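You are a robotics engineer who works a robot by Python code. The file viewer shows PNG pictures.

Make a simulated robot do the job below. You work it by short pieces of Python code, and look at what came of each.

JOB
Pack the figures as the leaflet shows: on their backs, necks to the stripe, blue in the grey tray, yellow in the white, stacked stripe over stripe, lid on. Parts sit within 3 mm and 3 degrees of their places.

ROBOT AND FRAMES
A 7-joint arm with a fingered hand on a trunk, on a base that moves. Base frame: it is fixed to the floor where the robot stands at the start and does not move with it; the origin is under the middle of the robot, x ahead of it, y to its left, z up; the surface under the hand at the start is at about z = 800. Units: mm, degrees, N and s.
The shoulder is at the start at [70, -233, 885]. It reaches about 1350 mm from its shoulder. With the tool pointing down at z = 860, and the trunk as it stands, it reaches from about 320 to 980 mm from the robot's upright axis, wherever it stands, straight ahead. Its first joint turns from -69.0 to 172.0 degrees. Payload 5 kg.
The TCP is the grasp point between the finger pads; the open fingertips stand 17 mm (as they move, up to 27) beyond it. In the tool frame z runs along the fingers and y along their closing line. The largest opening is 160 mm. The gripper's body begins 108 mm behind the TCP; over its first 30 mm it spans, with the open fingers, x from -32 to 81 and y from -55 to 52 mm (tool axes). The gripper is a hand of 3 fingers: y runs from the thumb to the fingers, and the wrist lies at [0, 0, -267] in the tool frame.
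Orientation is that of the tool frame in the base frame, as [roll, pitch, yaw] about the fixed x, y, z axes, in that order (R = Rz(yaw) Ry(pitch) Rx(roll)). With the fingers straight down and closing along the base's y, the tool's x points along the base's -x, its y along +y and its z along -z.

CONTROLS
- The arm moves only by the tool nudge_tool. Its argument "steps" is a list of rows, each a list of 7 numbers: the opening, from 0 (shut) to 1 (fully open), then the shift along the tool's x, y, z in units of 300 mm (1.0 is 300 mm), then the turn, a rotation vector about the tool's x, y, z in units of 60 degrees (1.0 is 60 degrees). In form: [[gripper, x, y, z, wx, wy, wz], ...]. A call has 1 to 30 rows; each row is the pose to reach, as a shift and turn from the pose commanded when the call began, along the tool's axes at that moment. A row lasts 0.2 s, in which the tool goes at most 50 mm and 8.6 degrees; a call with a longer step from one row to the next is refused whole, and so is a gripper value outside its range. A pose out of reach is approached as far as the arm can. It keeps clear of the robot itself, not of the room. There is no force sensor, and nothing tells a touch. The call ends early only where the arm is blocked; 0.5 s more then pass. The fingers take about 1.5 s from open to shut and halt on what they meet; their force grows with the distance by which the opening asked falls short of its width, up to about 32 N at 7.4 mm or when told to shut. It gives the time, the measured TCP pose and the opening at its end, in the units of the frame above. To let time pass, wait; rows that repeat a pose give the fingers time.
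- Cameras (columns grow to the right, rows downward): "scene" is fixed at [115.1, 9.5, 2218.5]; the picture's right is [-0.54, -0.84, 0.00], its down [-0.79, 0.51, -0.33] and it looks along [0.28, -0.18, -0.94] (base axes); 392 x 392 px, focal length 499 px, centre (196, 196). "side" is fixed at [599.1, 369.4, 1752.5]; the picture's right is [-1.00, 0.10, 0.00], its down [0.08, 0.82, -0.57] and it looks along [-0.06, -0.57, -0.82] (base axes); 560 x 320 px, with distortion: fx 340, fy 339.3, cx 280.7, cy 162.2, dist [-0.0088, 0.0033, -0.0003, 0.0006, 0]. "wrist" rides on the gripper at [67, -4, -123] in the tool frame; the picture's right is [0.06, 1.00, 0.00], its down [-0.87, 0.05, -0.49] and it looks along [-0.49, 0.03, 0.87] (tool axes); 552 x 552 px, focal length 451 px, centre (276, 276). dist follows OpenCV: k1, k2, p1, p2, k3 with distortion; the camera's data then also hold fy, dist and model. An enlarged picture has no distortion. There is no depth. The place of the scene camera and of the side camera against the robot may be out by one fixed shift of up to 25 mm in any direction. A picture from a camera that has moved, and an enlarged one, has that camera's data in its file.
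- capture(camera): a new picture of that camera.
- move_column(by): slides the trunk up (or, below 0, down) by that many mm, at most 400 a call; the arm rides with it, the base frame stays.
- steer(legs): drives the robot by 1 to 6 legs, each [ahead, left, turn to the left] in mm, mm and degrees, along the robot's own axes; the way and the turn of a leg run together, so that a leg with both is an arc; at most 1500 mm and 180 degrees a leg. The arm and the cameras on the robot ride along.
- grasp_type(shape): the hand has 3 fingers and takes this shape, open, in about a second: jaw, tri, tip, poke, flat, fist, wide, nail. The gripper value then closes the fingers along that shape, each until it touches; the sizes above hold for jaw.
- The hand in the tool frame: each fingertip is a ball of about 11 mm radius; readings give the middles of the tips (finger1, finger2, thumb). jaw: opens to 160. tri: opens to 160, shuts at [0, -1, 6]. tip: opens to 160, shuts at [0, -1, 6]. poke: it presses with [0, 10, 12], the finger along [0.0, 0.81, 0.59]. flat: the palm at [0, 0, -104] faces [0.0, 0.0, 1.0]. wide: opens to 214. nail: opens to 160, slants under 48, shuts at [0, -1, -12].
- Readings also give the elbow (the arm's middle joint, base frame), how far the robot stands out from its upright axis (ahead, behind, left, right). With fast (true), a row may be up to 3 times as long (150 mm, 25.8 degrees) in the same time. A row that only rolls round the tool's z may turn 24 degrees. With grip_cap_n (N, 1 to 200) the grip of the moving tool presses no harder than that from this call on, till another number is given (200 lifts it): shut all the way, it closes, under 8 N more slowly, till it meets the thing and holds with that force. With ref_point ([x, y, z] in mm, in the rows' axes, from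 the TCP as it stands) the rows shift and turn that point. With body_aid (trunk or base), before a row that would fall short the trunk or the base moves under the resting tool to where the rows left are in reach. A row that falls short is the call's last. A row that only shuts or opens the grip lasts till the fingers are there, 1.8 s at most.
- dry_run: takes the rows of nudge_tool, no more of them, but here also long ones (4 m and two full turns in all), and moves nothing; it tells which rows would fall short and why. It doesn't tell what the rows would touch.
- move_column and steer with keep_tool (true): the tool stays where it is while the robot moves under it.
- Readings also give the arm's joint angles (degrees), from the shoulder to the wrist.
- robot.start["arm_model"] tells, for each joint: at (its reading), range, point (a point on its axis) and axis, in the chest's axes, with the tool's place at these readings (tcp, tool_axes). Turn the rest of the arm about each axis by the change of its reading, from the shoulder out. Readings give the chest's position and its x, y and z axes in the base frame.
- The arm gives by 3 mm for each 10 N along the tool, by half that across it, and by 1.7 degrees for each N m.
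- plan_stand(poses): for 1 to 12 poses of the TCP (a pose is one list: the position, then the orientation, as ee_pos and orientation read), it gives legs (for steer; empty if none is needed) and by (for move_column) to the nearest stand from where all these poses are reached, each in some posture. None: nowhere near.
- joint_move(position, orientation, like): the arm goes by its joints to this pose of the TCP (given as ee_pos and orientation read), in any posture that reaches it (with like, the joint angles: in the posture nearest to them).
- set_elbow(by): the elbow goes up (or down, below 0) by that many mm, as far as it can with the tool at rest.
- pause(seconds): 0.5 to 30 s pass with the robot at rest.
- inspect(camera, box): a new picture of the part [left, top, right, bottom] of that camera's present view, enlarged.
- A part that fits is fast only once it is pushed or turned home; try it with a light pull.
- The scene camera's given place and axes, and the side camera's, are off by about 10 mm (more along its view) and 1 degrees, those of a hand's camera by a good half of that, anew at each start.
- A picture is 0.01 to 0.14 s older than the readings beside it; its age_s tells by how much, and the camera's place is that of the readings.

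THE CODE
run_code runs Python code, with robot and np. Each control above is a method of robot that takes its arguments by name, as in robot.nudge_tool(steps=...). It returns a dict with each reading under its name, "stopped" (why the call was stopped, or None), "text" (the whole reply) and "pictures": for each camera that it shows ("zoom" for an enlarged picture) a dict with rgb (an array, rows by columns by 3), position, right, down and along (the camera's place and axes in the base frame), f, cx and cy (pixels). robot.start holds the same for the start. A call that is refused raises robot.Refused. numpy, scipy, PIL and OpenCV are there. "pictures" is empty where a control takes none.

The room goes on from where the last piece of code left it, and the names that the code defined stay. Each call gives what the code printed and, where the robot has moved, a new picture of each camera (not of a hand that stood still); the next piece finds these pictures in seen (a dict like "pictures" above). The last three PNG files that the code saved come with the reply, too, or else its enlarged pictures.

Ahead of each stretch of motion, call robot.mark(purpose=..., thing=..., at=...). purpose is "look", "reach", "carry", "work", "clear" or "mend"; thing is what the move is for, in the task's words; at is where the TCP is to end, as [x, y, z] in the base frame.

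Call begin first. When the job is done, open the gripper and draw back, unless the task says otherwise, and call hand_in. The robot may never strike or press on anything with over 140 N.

Request:
begin()

```text
The code runs in /workdir/runs/start0.
t: 0.0
ee_pos: [642.7, -263.5, 1080.4]
orientation: [-180.0, -0.1, 179.9]
width: 159.7
shape: jaw
fingertips: [[14.7, 89.8, 7.0], [-15.5, 90.0, 7.2], [-0.2, -91.7, 5.0]]
joint angles: [165.2, 23.9, -142.0, 95.9, -83.7, 61.9, 42.6]
elbow: [232.2, -443.1, 1383.7]
trunk travel left (down, up): [-275.0, 665.0]
robot x, y, heading: [2.5, -1.2, -0.1]
stands out: [705.0, 280.0, 280.0, 542.0]
chest position: [2.1, -3.0, 883.2]
chest axes: [[1.0, 0.0, -0.003], [0.0, 1.0, 0.0034], [0.003, -0.0034, 1.0]]
at 0 s; pictures: scene, wrist, side
```

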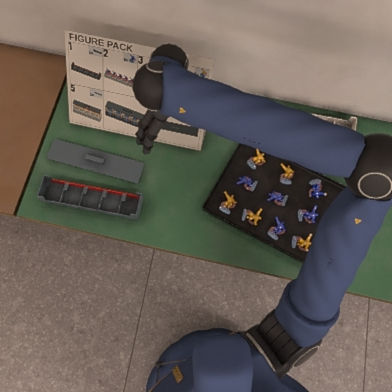

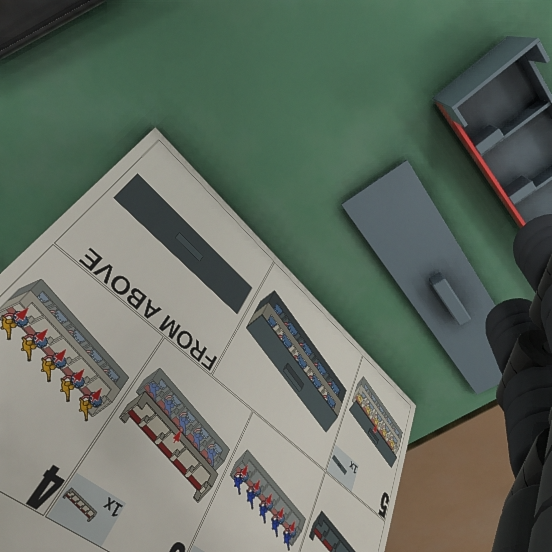

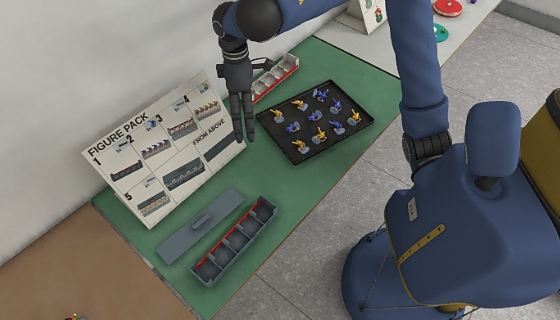

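```python
from PIL import Image
import json
print(robot.start.keys())
for k,v in robot.start.items():
    if k not in('pictures','text'): print(k,v)
for c,p in robot.start['pictures'].items():
    print(c,{k:v for k,v in p.items() if k!='rgb'})
r=robot.inspect(camera='side',box=[75,60,255,240])
print({k:v for k,v in r['pictures']['zoom'].items() if k!='rgb'}, r['pictures']['zoom']['rgb'].shape)
r=robot.inspect(camera='side',box=[240,40,390,190])
r=robot.inspect(camera='side',box=[150,170,290,310])
```

```text
dict_keys(['stopped', 'text', 't', 'ee_pos', 'orientation', 'width', 'shape', 'fingertips', 'joint angles', 'elbow', 'trunk travel left (down, up)', 'robot x, y, heading', 'stands out', 'chest position', 'chest axes', 'pictures', 'arm_model'])
stopped None
t 0.0
ee_pos [642.7, -263.5, 1080.4]
orientation [-180.0, -0.1, 179.9]
width 159.7
shape jaw
fingertips [[14.7, 89.8, 7.0], [-15.5, 90.0, 7.2], [-0.2, -91.7, 5.0]]
joint angles [165.2, 23.9, -142.0, 95.9, -83.7, 61.9, 42.6]
elbow [232.2, -443.1, 1383.7]
trunk travel left (down, up) [-275.0, 665.0]
robot x, y, heading [2.5, -1.2, -0.1]
stands out [705.0, 280.0, 280.0, 542.0]
chest position [2.1, -3.0, 883.2]
chest axes [[1.0, 0.0, -0.003], [0.0, 1.0, 0.0034], [0.003, -0.0034, 1.0]]
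arm_model {'at': [165.19, 23.89, -142.0, 95.91, -83.73, 61.86, 42.6], 'range': [[-66.0, 170.0], [-23.0, 147.0], [-147.0, 147.0], [2.0, 144.0], [-84.0, 84.0], [-115.0, 115.0], [-172.0, 172.0]], 'point': [[67.3, -142.2, 1.2], [67.3, -230.2, 1.5], [106.2, -297.9, 150.8], [228.2, -434.7, 500.6], [578.2, -192.5, 512.3], [634.7, -254.0, 468.5], [634.9, -254.3, 413.5]], 'axis': [[0.0, -1.0, 0.0034], [0.9676, -0.0009, -0.2527], [0.231, -0.402, 0.886], [-0.515, 0.7221, 0.4619], [0.3148, -0.3419, 0.8854], [0.7363, 0.6766, -0.0005], [0.0049, -0.0061, -1.0]], 'slides': [False, False, False, False, False, False, False], 'tcp': [636.0, -255.6, 201.8], 'tool_axes': [[-1.0, 0.0003, -0.0049], [0.0003, 1.0, -0.0061], [0.0049, -0.0061, -1.0]]}
scene {'position': array([ 115.1,    9.5, 2218.5]), 'right': array([-0.5384, -0.8427,  0.    ]), 'down': array([-0.7946,  0.5076, -0.3331]), 'along': array([ 0.2807, -0.1793, -0.9429]), 'f': 499.0, 'cx': 196.0, 'cy': 196.0, 'age_s': 0.107}
wrist {'position': array([ 574.7, -267.2, 1203.5]), 'right': array([-0.0638,  0.998 ,  0.0016]), 'down': array([0.8698, 0.0548, 0.4903]), 'along': array([ 0.4893,  0.0327, -0.8715]), 'f': 450.8, 'cx': 276.0, 'cy': 276.0, 'age_s': 0.116}
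side {'position': array([ 599.1,  369.4, 1752.5]), 'right': array([-0.9953,  0.097 ,  0.    ]), 'down': array([ 0.0796,  0.8166, -0.5717]), 'along': array([-0.0555, -0.569 , -0.8205]), 'f': 340.0, 'cx': 280.7, 'cy': 162.2, 'fy': 339.3, 'dist': array([-0.0088,  0.0033, -0.0003,  0.0006,  0.    ]), 'model': 'radial', 'age_s': 0.119}
{'position': array([ 599.1,  369.4, 1752.5]), 'right': array([-0.9953,  0.097 ,  0.    ]), 'down': array([ 0.0796,  0.8166, -0.5717]), 'along': array([-0.0555, -0.569 , -0.8205]), 'f': 597.5, 'cx': 484.0, 'cy': 180.5, 'age_s': 0.119} (318, 560, 3)
at 0 s; pictures: 002_zoom.png, 003_zoom.png, 004_zoom.png
```

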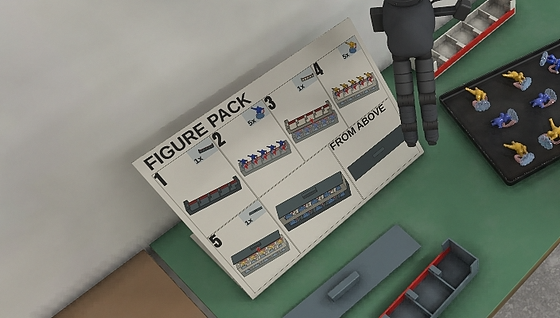

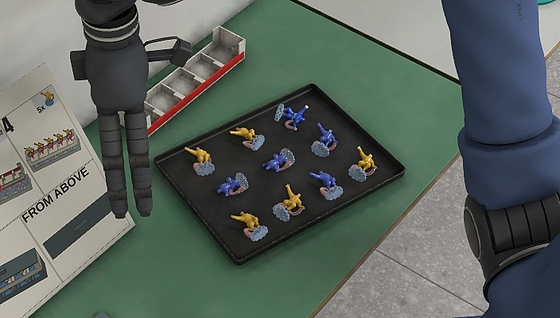

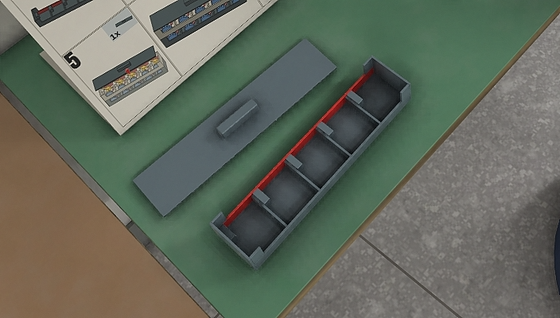

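```python
import cv2
def z(cam,box,name=None,rot=0,scale=1):
    r=robot.inspect(camera=cam,box=box)
    p=r['pictures']['zoom']
    if name:
        im=Image.fromarray(p['rgb'])
        if scale!=1: im=im.resize((int(im.width*scale),int(im.height*scale)),Image.LANCZOS)
        if rot: im=im.rotate(rot,Image.BICUBIC,expand=True)
        im.save(name)
    return p
z('wrist',[0,270,140,430],'a.png',rot=0,scale=1.6)
z('wrist',[110,355,250,505],'b.png',scale=1.6)
z('wrist',[215,440,325,550],'c.png',scale=1.6)
```

```text
at 0 s; pictures: a.png, b.png, c.png
```

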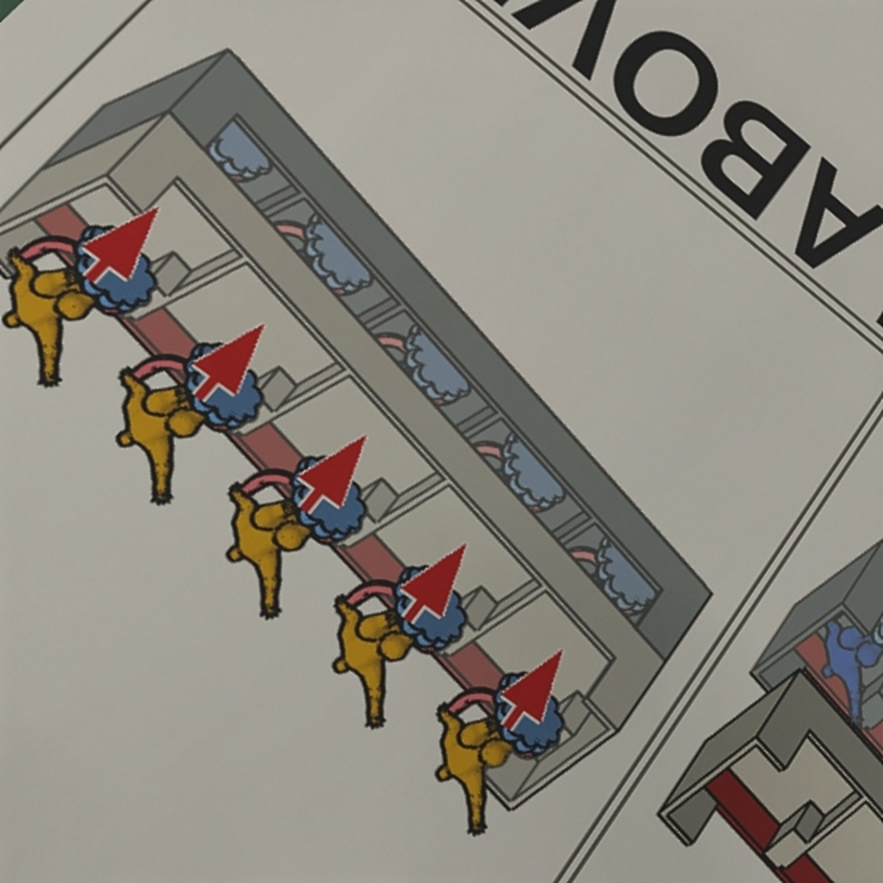

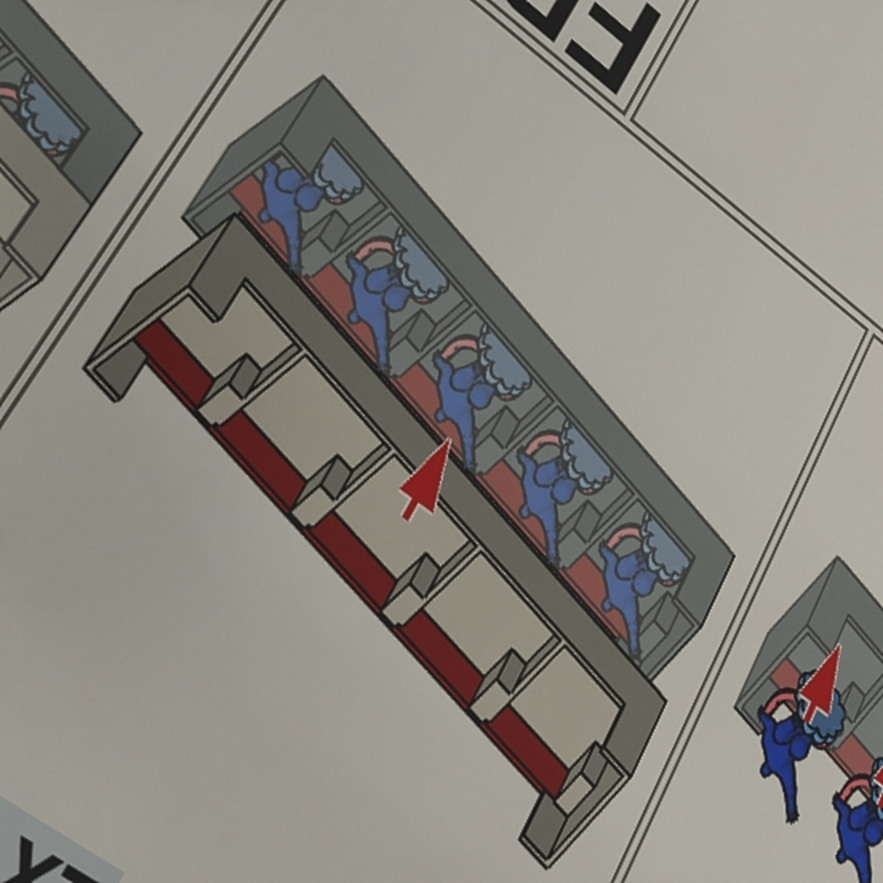

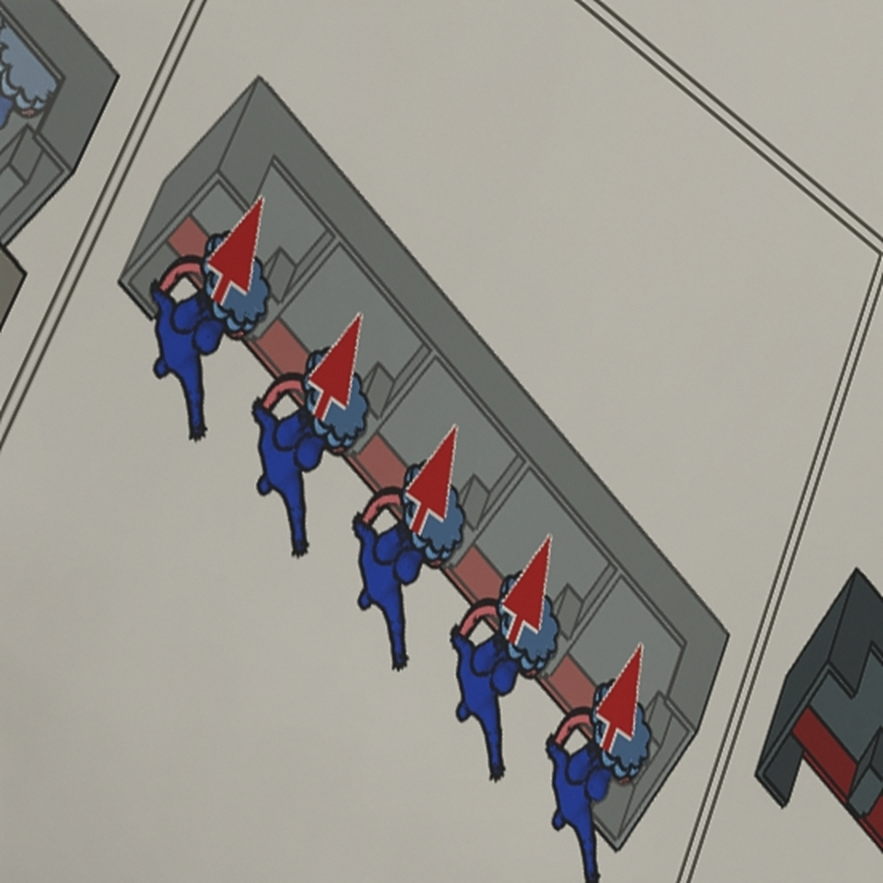

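```python
z('side',[262,90,322,135],'a.png',scale=1.8)
z('side',[305,82,365,127],'b.png',scale=1.8)
z('side',[285,115,345,160],'c.png',scale=1.8)
```

```text
at 0 s; pictures: a.png, b.png, c.png
```

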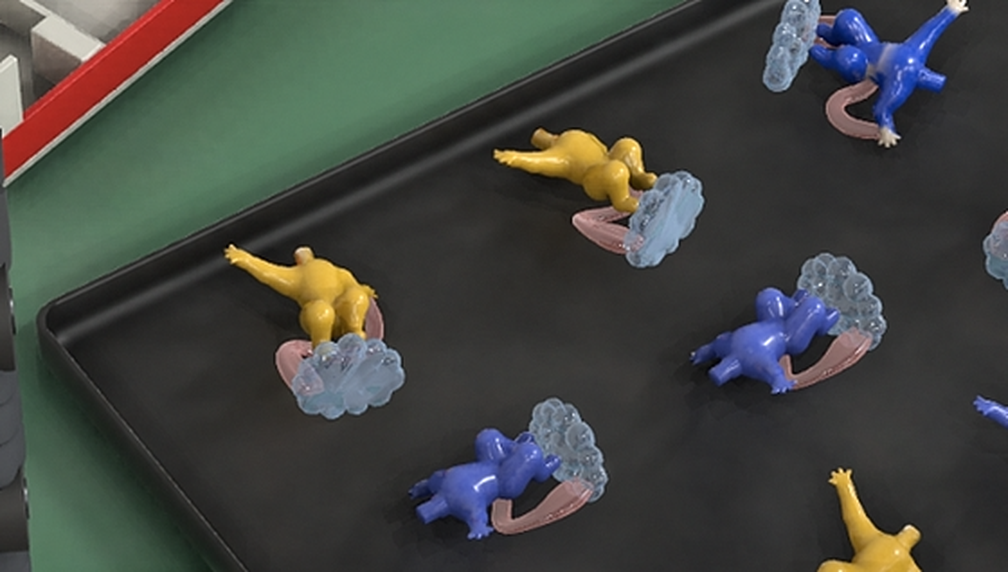

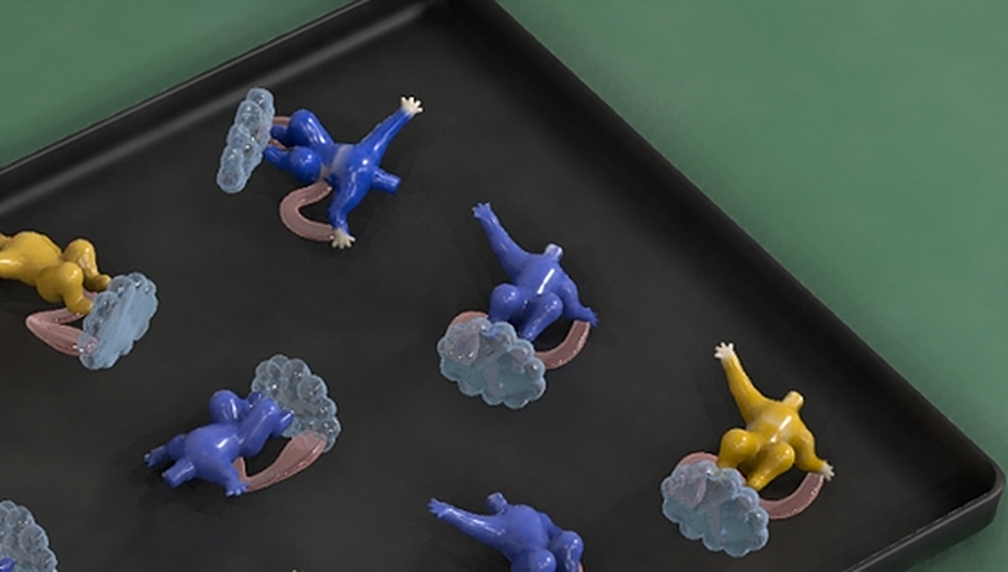

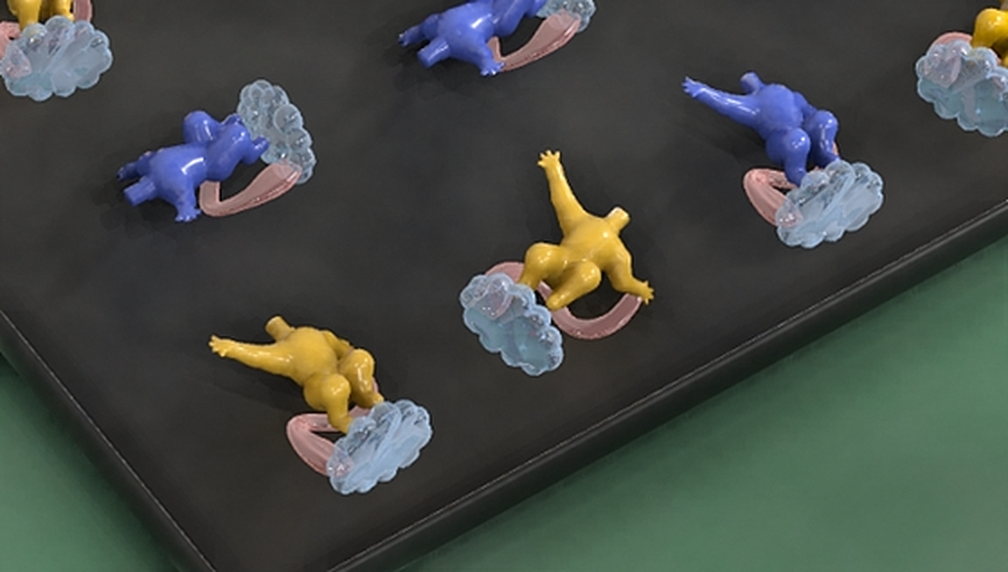

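```python
z('scene',[205,140,335,270],'a.png',scale=2.2)
z('scene',[30,120,155,245],'b.png',scale=2.2)
z('side',[240,45,310,110],'c.png',scale=1.8)
```

```text
at 0 s; pictures: a.png, b.png, c.png
```

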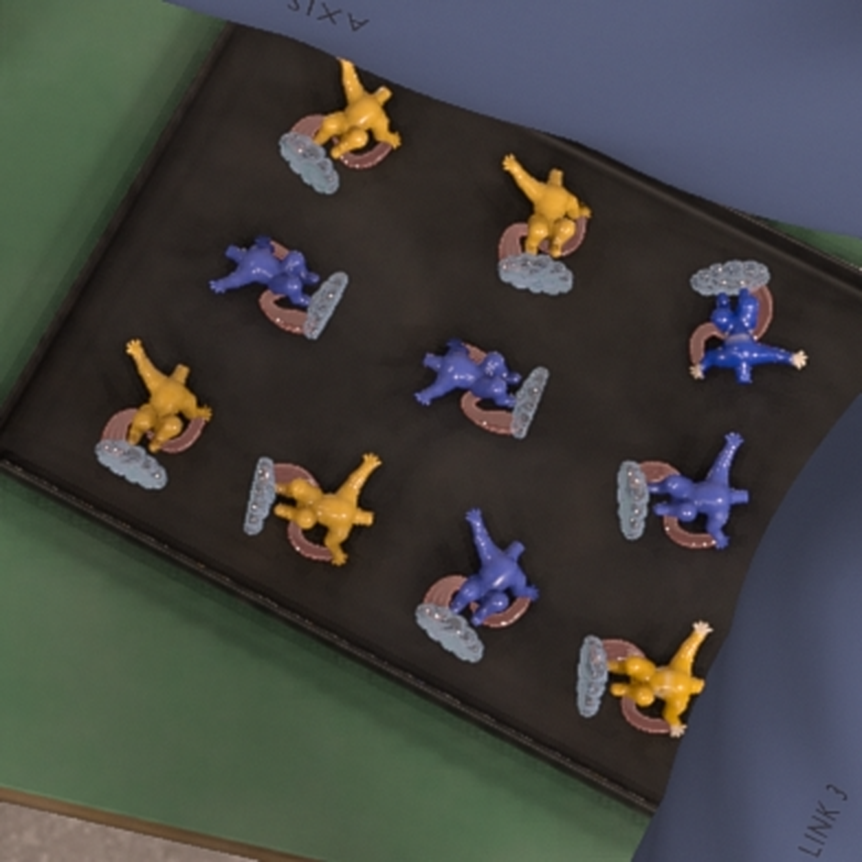

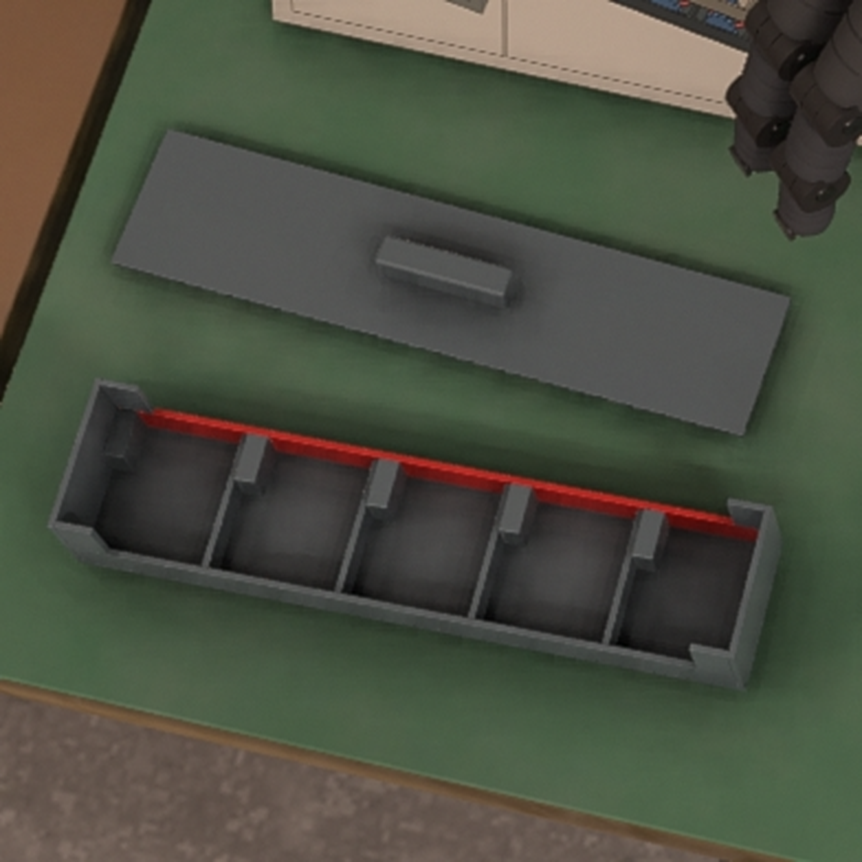

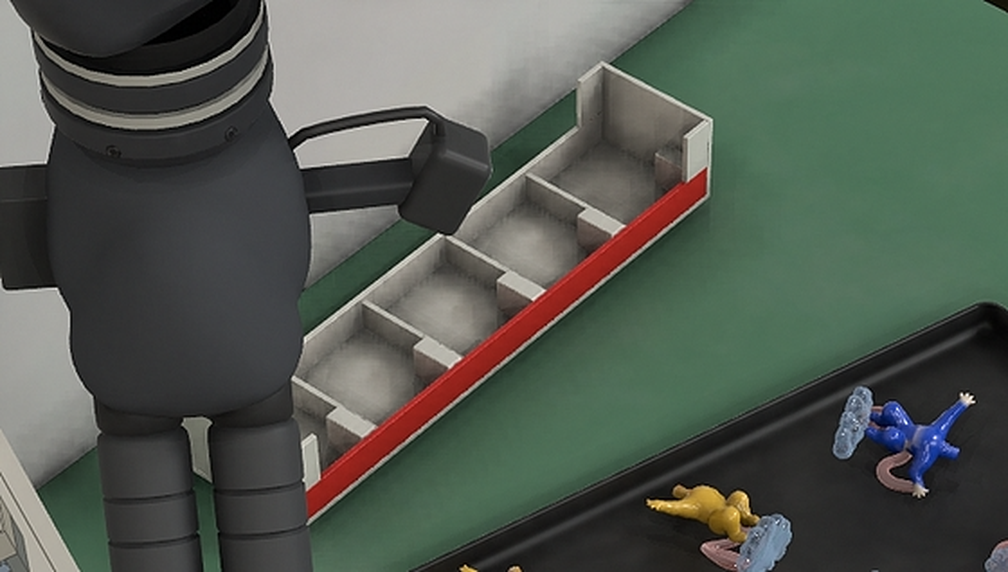

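```python
z('wrist',[235,280,365,440],'a.png',scale=1.6)
z('wrist',[320,365,420,495],'b.png',scale=1.6)
z('wrist',[422,25,552,235],'c.png',scale=1.8)
```

```text
at 0 s; pictures: a.png, b.png, c.png
```

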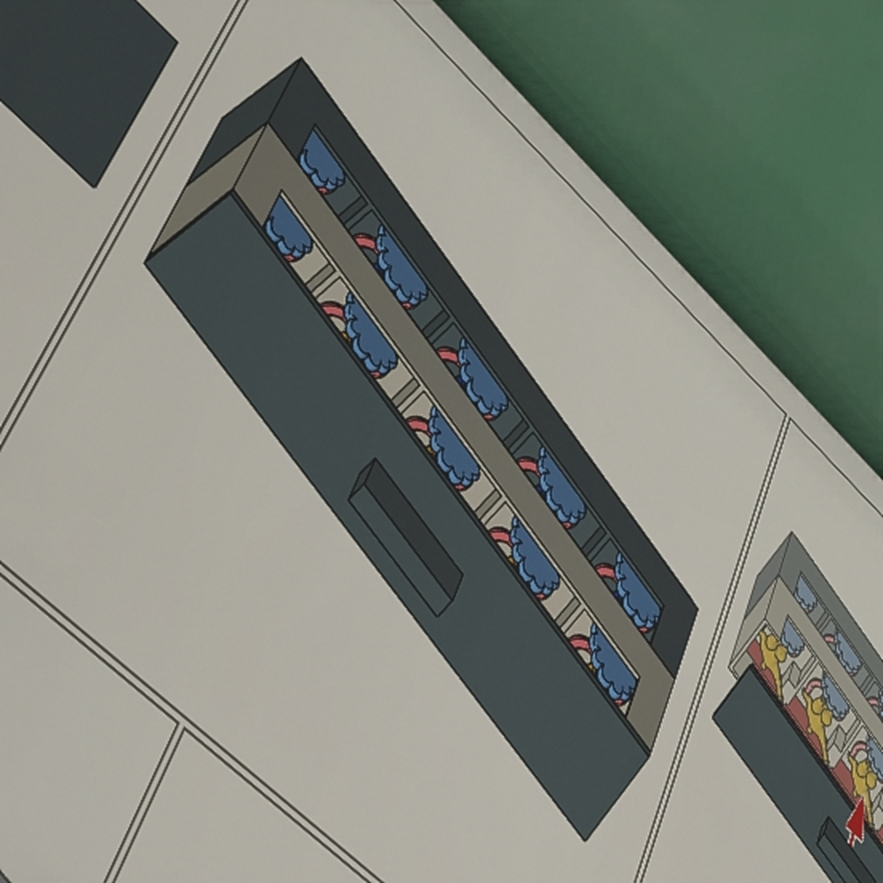

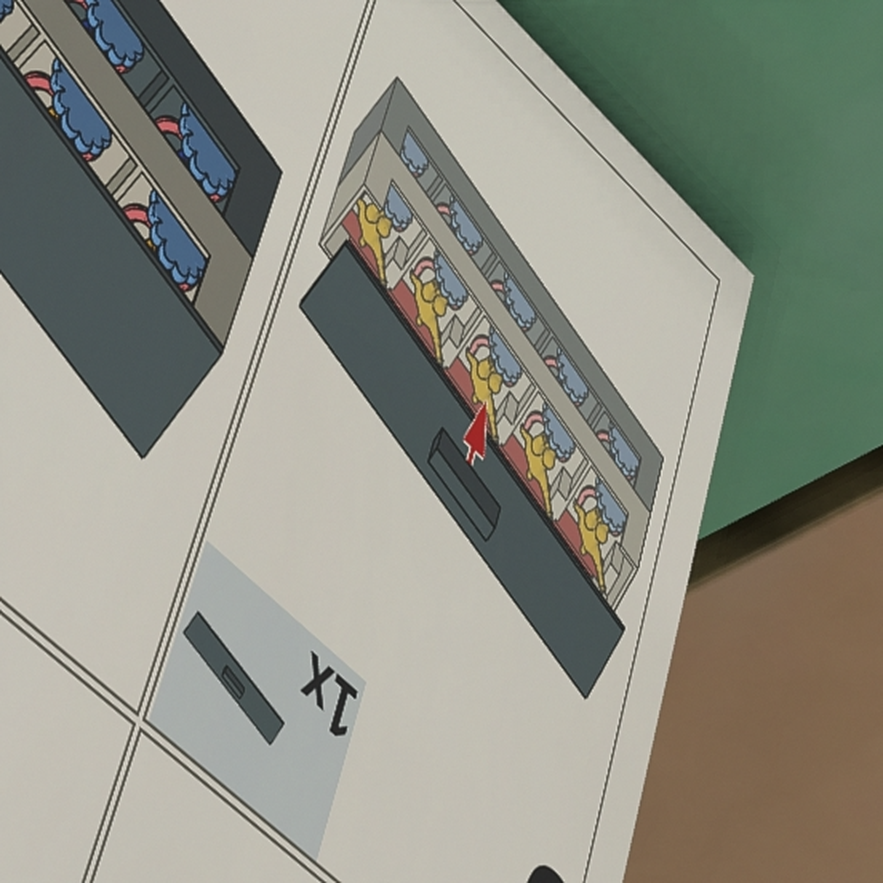

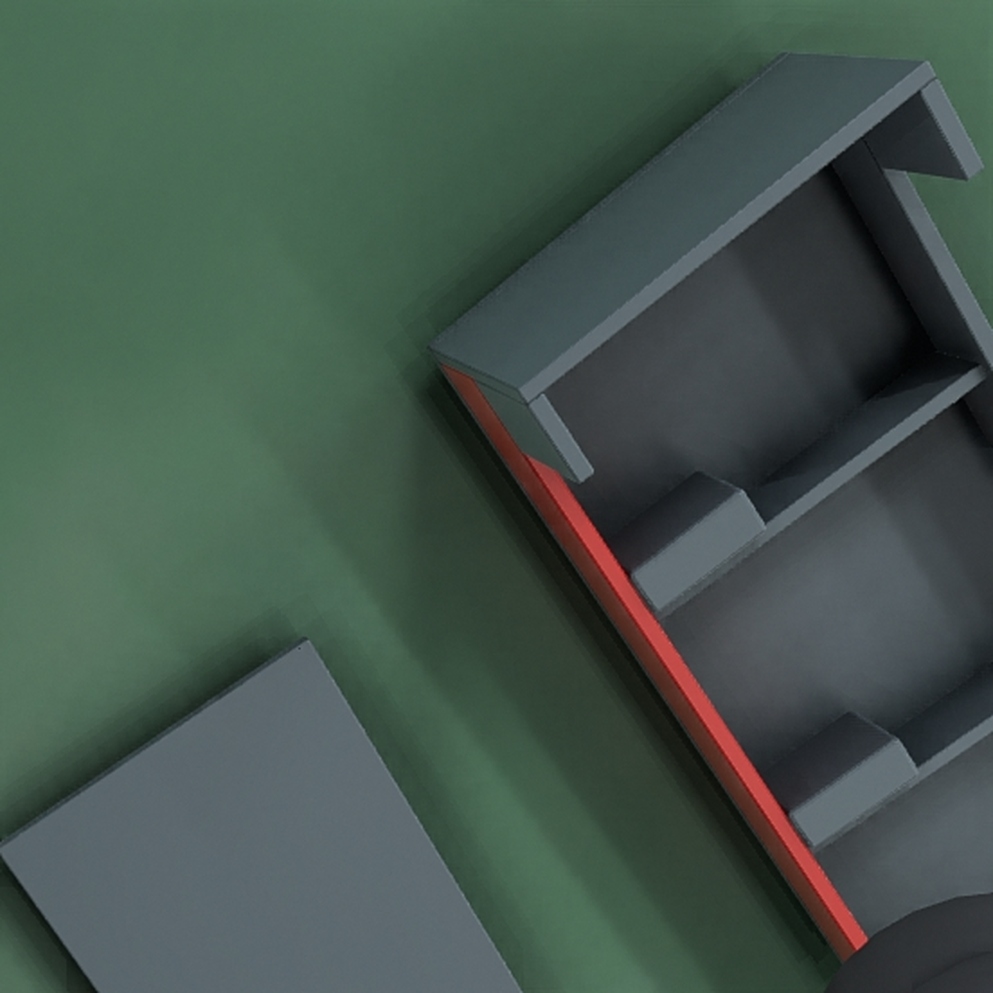

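```python
from scipy.spatial.transform import Rotation as Rot
from scipy.optimize import least_squares
from PIL import ImageDraw
np.set_printoptions(precision=2,suppress=True,linewidth=160)
def camR(p): 
    R=np.array([p['right'],p['down'],p['along']],float)
    u,s,vt=np.linalg.svd(R); return u@vt
def proj(p,X):
    X=np.asarray(X,float); c=(X-p['position'])@camR(p).T
    return np.stack([p['cx']+p['f']*c[...,0]/c[...,2],p['cy']+p.get('fy',p['f'])*c[...,1]/c[...,2]],-1)
def ray(p,uv):
    uv=np.asarray(uv,float)
    d=np.stack([(uv[...,0]-p['cx'])/p['f'],(uv[...,1]-p['cy'])/p.get('fy',p['f']),np.ones(uv.shape[:-1])],-1)@camR(p)
    return d/np.linalg.norm(d,axis=-1,keepdims=True)
def onz(p,uv,zz):
    d=ray(p,uv); t=(zz-p['position'][2])/d[...,2]
    return p['position']+d*t[...,None]
def topview(p,x0,x1,y0,y1,zz,s,grid=50):
    # image: up=+x, left=+y
    xs=np.arange(x1,x0,-1/s); ys=np.arange(y1,y0,-1/s)
    X=np.stack(list(np.meshgrid(xs,ys,indexing='ij'))+[np.full((len(xs),len(ys)),zz)],-1)
    uv=proj(p,X).astype(np.float32)
    im=cv2.remap(p['rgb'],uv[...,0]-0.5,uv[...,1]-0.5,cv2.INTER_CUBIC)
    I=Image.fromarray(im); d=ImageDraw.Draw(I)
    if grid:
        for x in np.arange(np.ceil(x0/grid)*grid,x1,grid):
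            d.line([(0,(x1-x)*s),(12,(x1-x)*s)],fill='white'); d.text((14,(x1-x)*s-5),str(int(x)),fill='white')
            for y in np.arange(np.ceil(y0/grid)*grid,y1,grid):
                u,v=(y1-y)*s,(x1-x)*s
                d.line([(u-3,v),(u+3,v)],fill='white');d.line([(u,v-3),(u,v+3)],fill='white')
        for y in np.arange(np.ceil(y0/grid)*grid,y1,grid):
            d.text(((y1-y)*s-10,2),str(int(y)),fill='white')
    return I
pS=z('scene',[0,0,392,392]); pD=z('side',[60,0,440,320])
topview(pS,-50,1050,-1000,300,800,0.8,100).save('a.png')
topview(pD,-50,1050,-1000,300,800,0.8,100).save('b.png')
topview(robot.start['pictures']['wrist'],-50,1050,-1000,300,800,0.8,100).save('c.png')
```

```text
at 0 s; pictures: a.png, b.png, c.png
```

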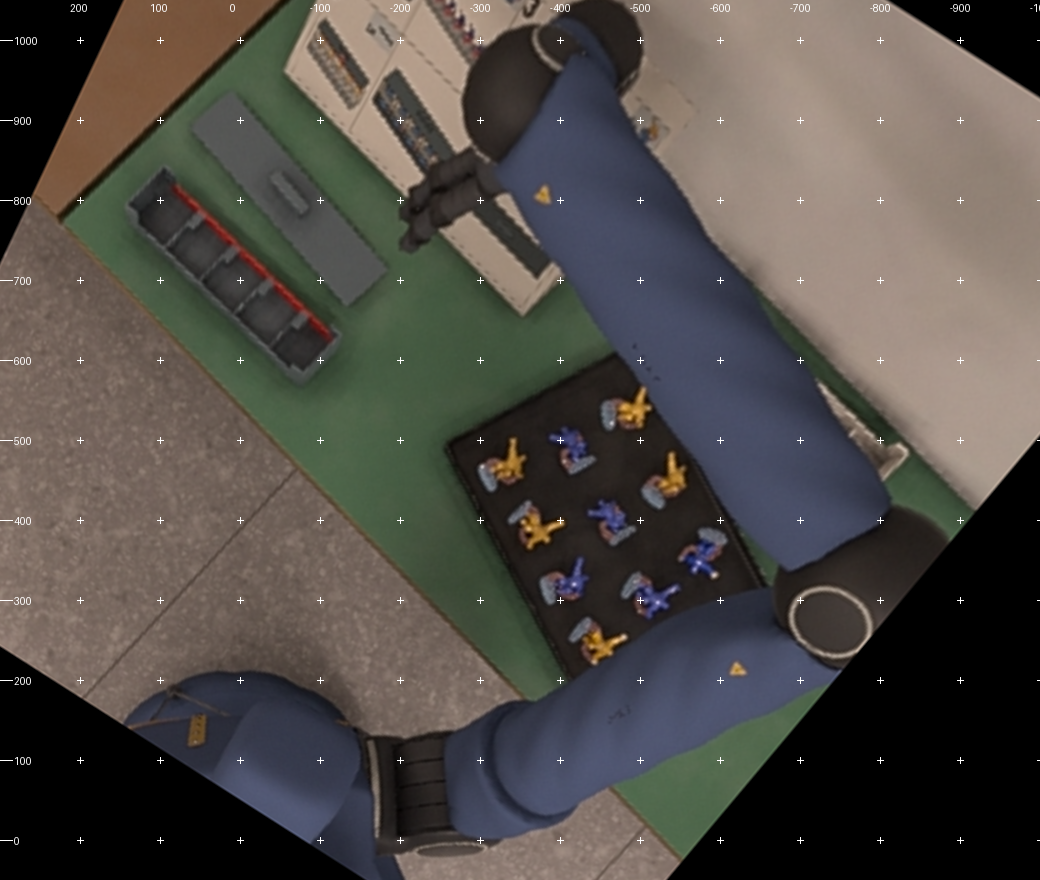

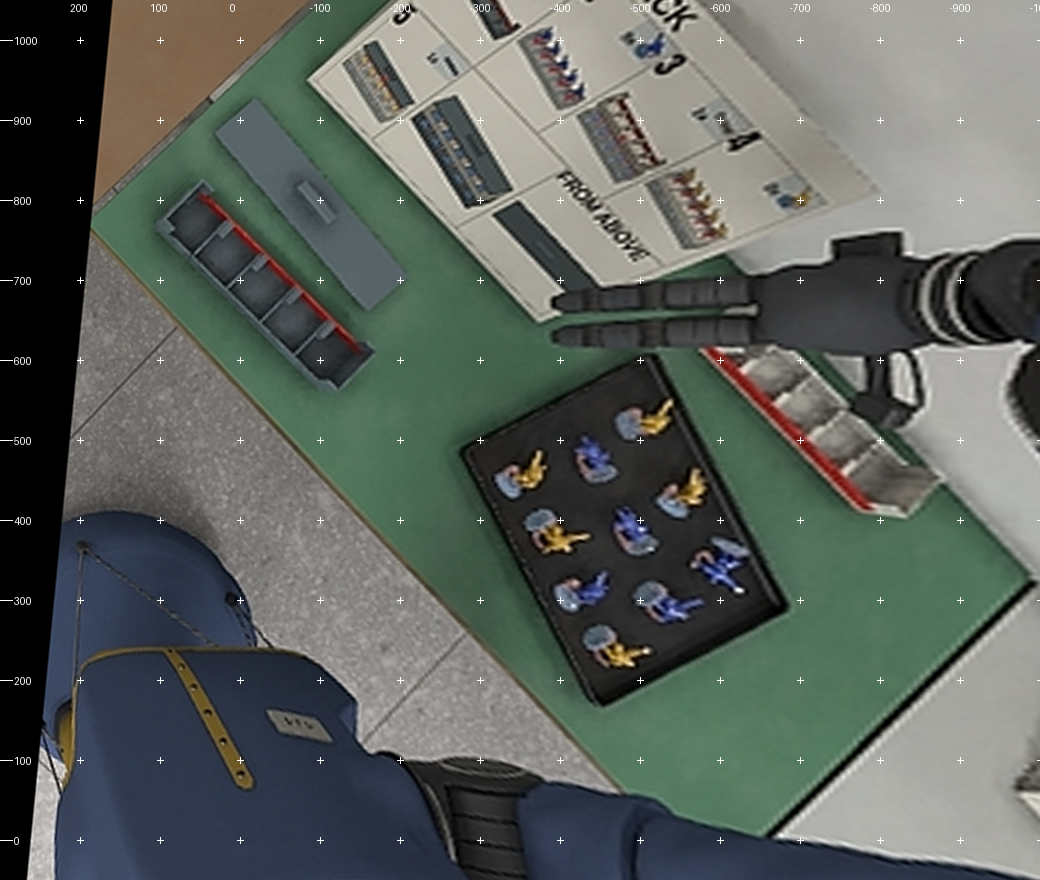

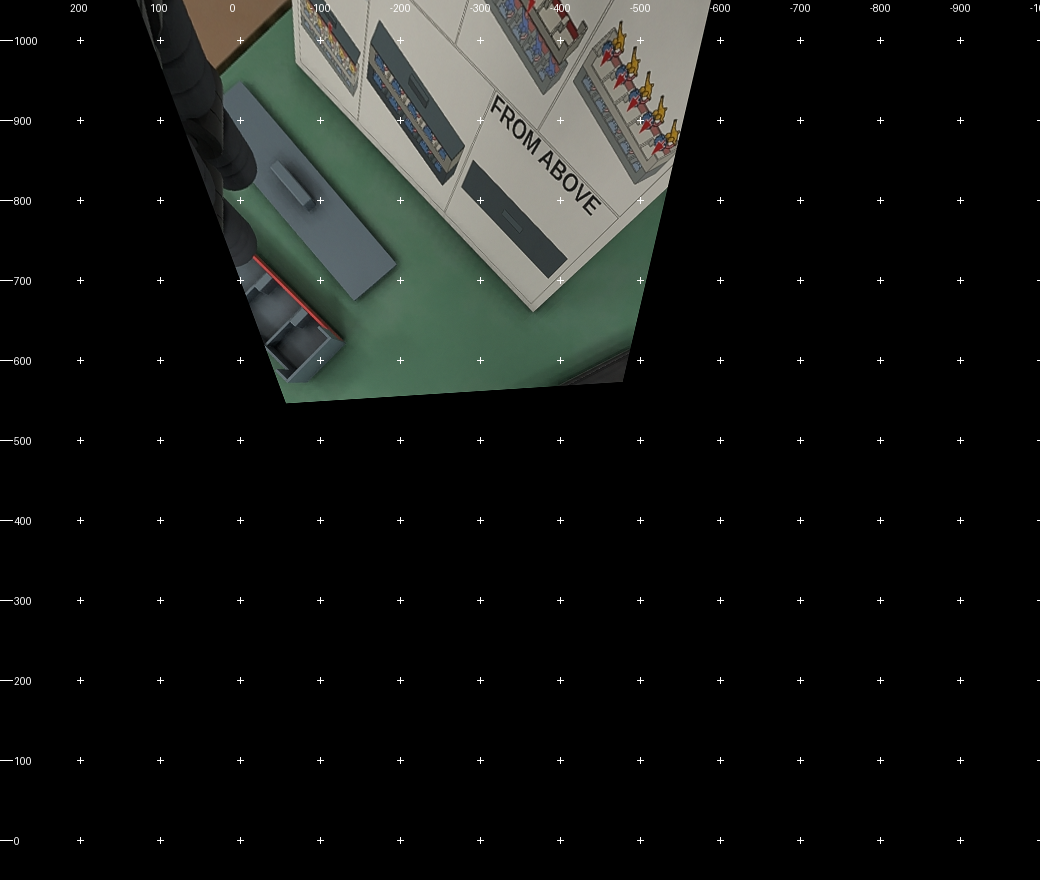

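```python
import time
SZ={'scene':(392,392),'side':(560,320),'wrist':(552,552)}
base={c:dict(robot.start['pictures'][c]) for c in SZ}
def mosaic(cam,box,k=6):
    # undistorted virtual picture at k times, built from tiles
    W,H=SZ[cam]; tw,th=W/k,H/k
    nx=int(np.ceil((box[2]-box[0])/(tw*0.92))); ny=int(np.ceil((box[3]-box[1])/(th*0.92)))
    out=None
    for i in range(nx):
        for j in range(ny):
            l=min(max(box[0]-2+i*tw*0.92,0),W-tw); t=min(max(box[1]-2+j*th*0.92,0),H-th)
            p=robot.inspect(camera=cam,box=[int(round(l)),int(round(t)),int(round(l))+int(tw),int(round(t))+int(th)])['pictures']['zoom']
            if out is None:
                b=base[cam]
                out={kk:p[kk] for kk in('position','right','down','along')}
                out['f']=b['f']*k; out['cx']=(b['cx']-box[0])*k; out['cy']=(b['cy']-box[1])*k
                w,h=int((box[2]-box[0])*k),int((box[3]-box[1])*k)
                acc=np.zeros((h,w,3),np.float32); wt=np.zeros((h,w),np.float32)
                U,V=np.meshgrid(np.arange(w)+0.5,np.arange(h)+0.5)
            u=((U-out['cx'])/out['f']*p['f']+p['cx']-0.5).astype(np.float32); v=((V-out['cy'])/out['f']*p['f']+p['cy']-0.5).astype(np.float32)
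            hh,ww=p['rgb'].shape[:2]
            m=np.clip(np.minimum(np.minimum(u+1,ww-u),np.minimum(v+1,hh-v)),0,10)
            acc+=cv2.remap(p['rgb'],u,v,cv2.INTER_CUBIC,borderMode=cv2.BORDER_REPLICATE)*m[...,None]; wt+=m
    out['rgb']=np.clip(acc/np.maximum(wt,1e-6)[...,None],0,255).astype(np.uint8); out['cam']=cam
    return out
def crop(p,box,s=2,step=20,gamma=1.0,pts=None,lines=None):
    l,t,r,b=[int(x) for x in box]
    I=Image.fromarray((255*(p['rgb']/255.)**gamma).astype(np.uint8)).crop((l,t,r,b)).resize((int((r-l)*s),int((b-t)*s)),Image.BICUBIC)
    d=ImageDraw.Draw(I)
    if step:
        for x in range(-(-l//step)*step,r,step):
            d.line([((x-l)*s,0),((x-l)*s,6)],fill='yellow'); d.text(((x-l)*s+2,6),str(x),fill='yellow')
        for y in range(-(-t//step)*step,b,step):
            d.line([(0,(y-t)*s),(6,(y-t)*s)],fill='yellow'); d.text((8,(y-t)*s-5),str(y),fill='yellow')
    if lines is not None:
        for a,c in lines:
            d.line([((a[0]-l)*s,(a[1]-t)*s),((c[0]-l)*s,(c[1]-t)*s)],fill='cyan')
    if pts is not None:
        for q in np.reshape(pts,(-1,2)):
            u,v=(q[0]-l)*s,(q[1]-t)*s
            d.line([(u-4,v),(u+4,v)],fill='magenta');d.line([(u,v-4),(u,v+4)],fill='magenta')
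    return I
t0=time.time()
MS=mosaic('scene',[10,20,370,280]); print(time.time()-t0)
MD=mosaic('side',[75,30,405,320]); print(time.time()-t0)
MW=mosaic('wrist',[0,0,552,552],k=3); print(time.time()-t0)
crop(MS,[100,650,900,1250],s=1.5,step=50,gamma=0.8).save('a.png')
crop(MD,[400,850,1300,1650],s=1.3,step=50,gamma=0.8).save('b.png')
crop(MW,[900,0,1656,1400],s=1,step=50,gamma=0.8).save('c.png')
```

```text
35.514132022857666
69.13975286483765
91.83946681022644
at 0 s; pictures: a.png, b.png, c.png
```

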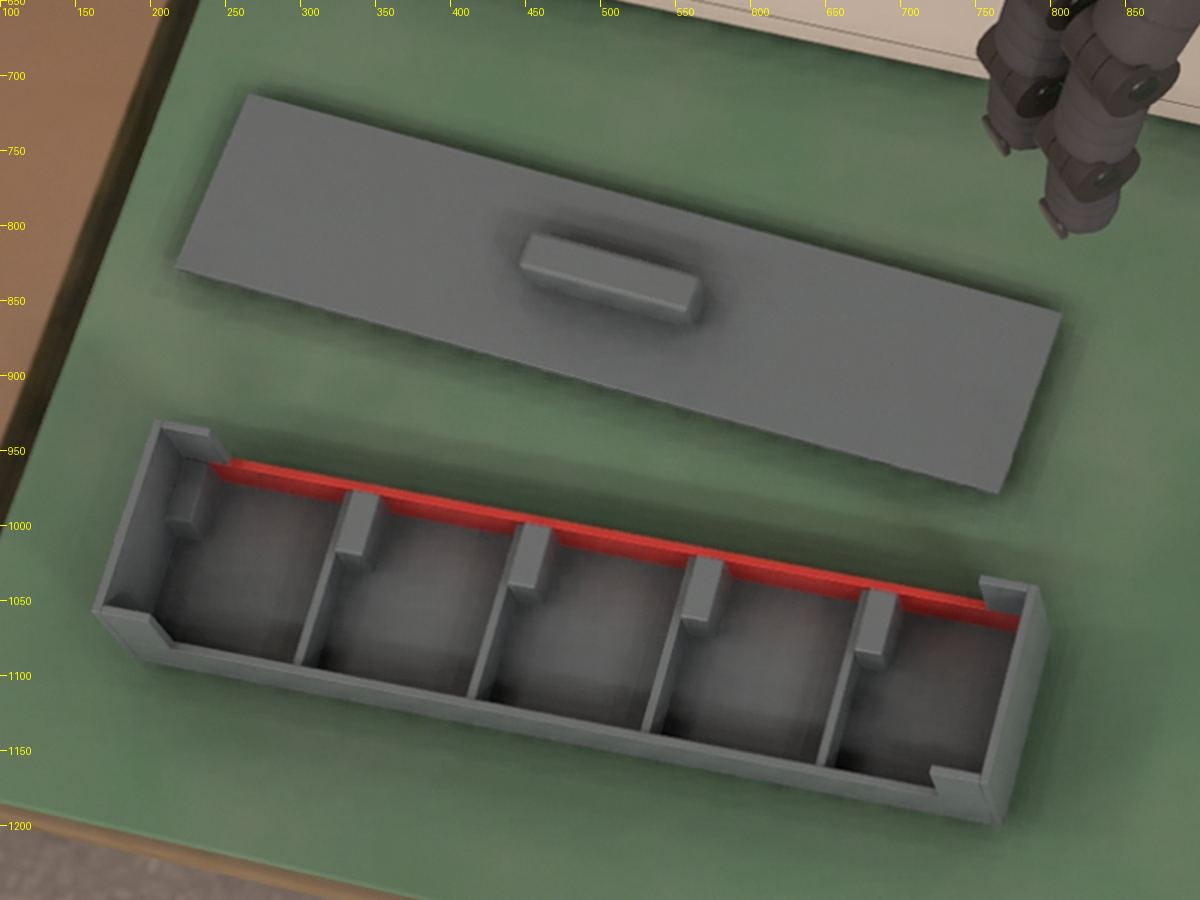

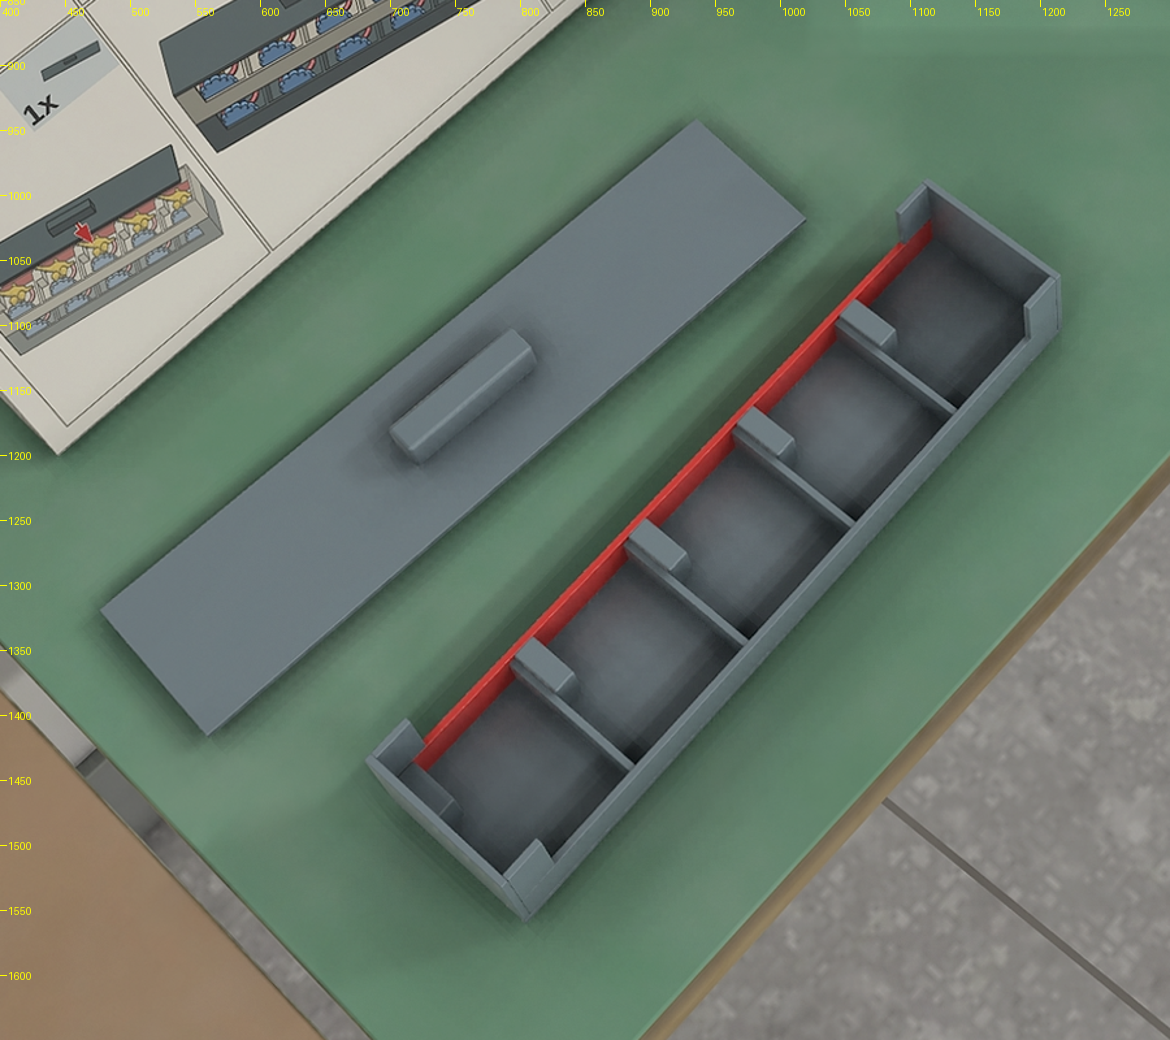

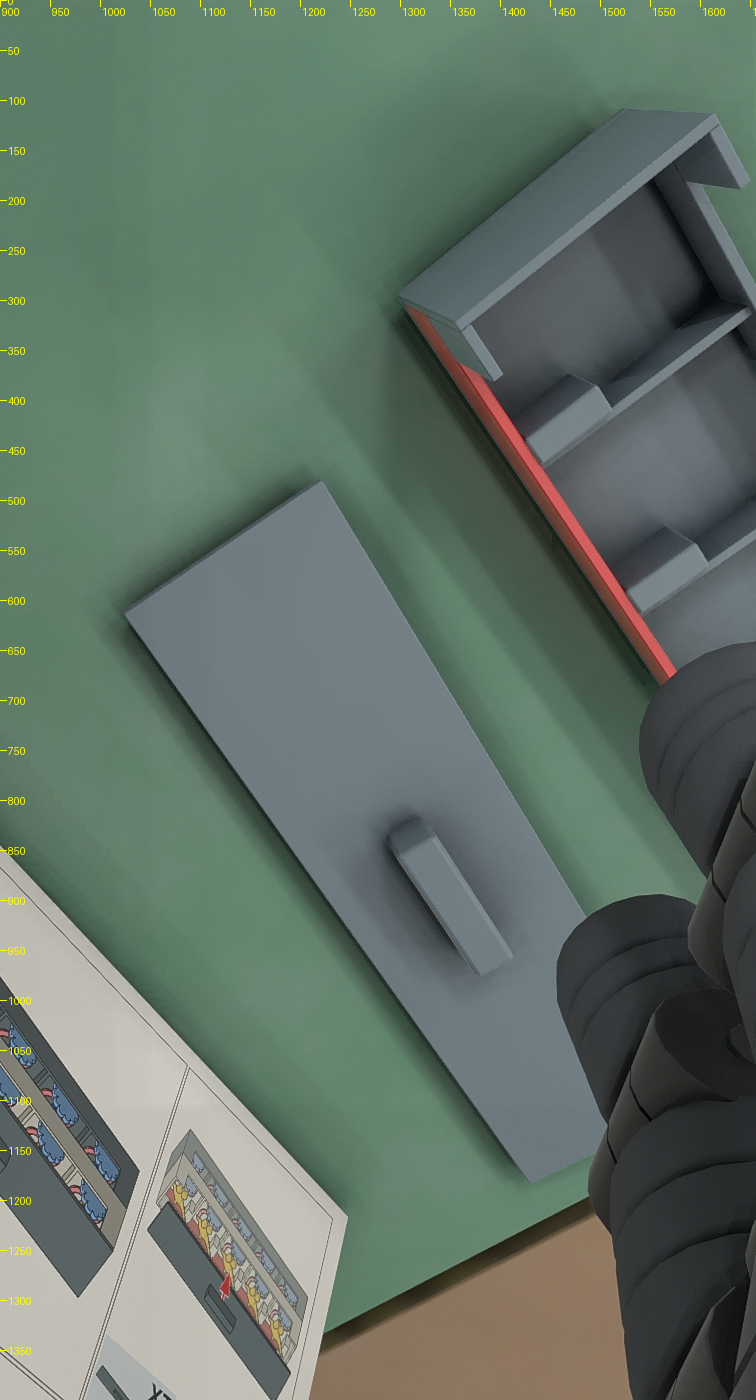

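```python
crop(MS,[300,40,1250,820],s=1.2,step=50).save('a.png')
crop(MD,[0,200,1060,1230],s=1.1,step=50).save('b.png')
crop(MW,[0,350,1300,1656],s=0.85,step=50).save('c.png')
```

```text
at 0 s; pictures: a.png, b.png, c.png
```

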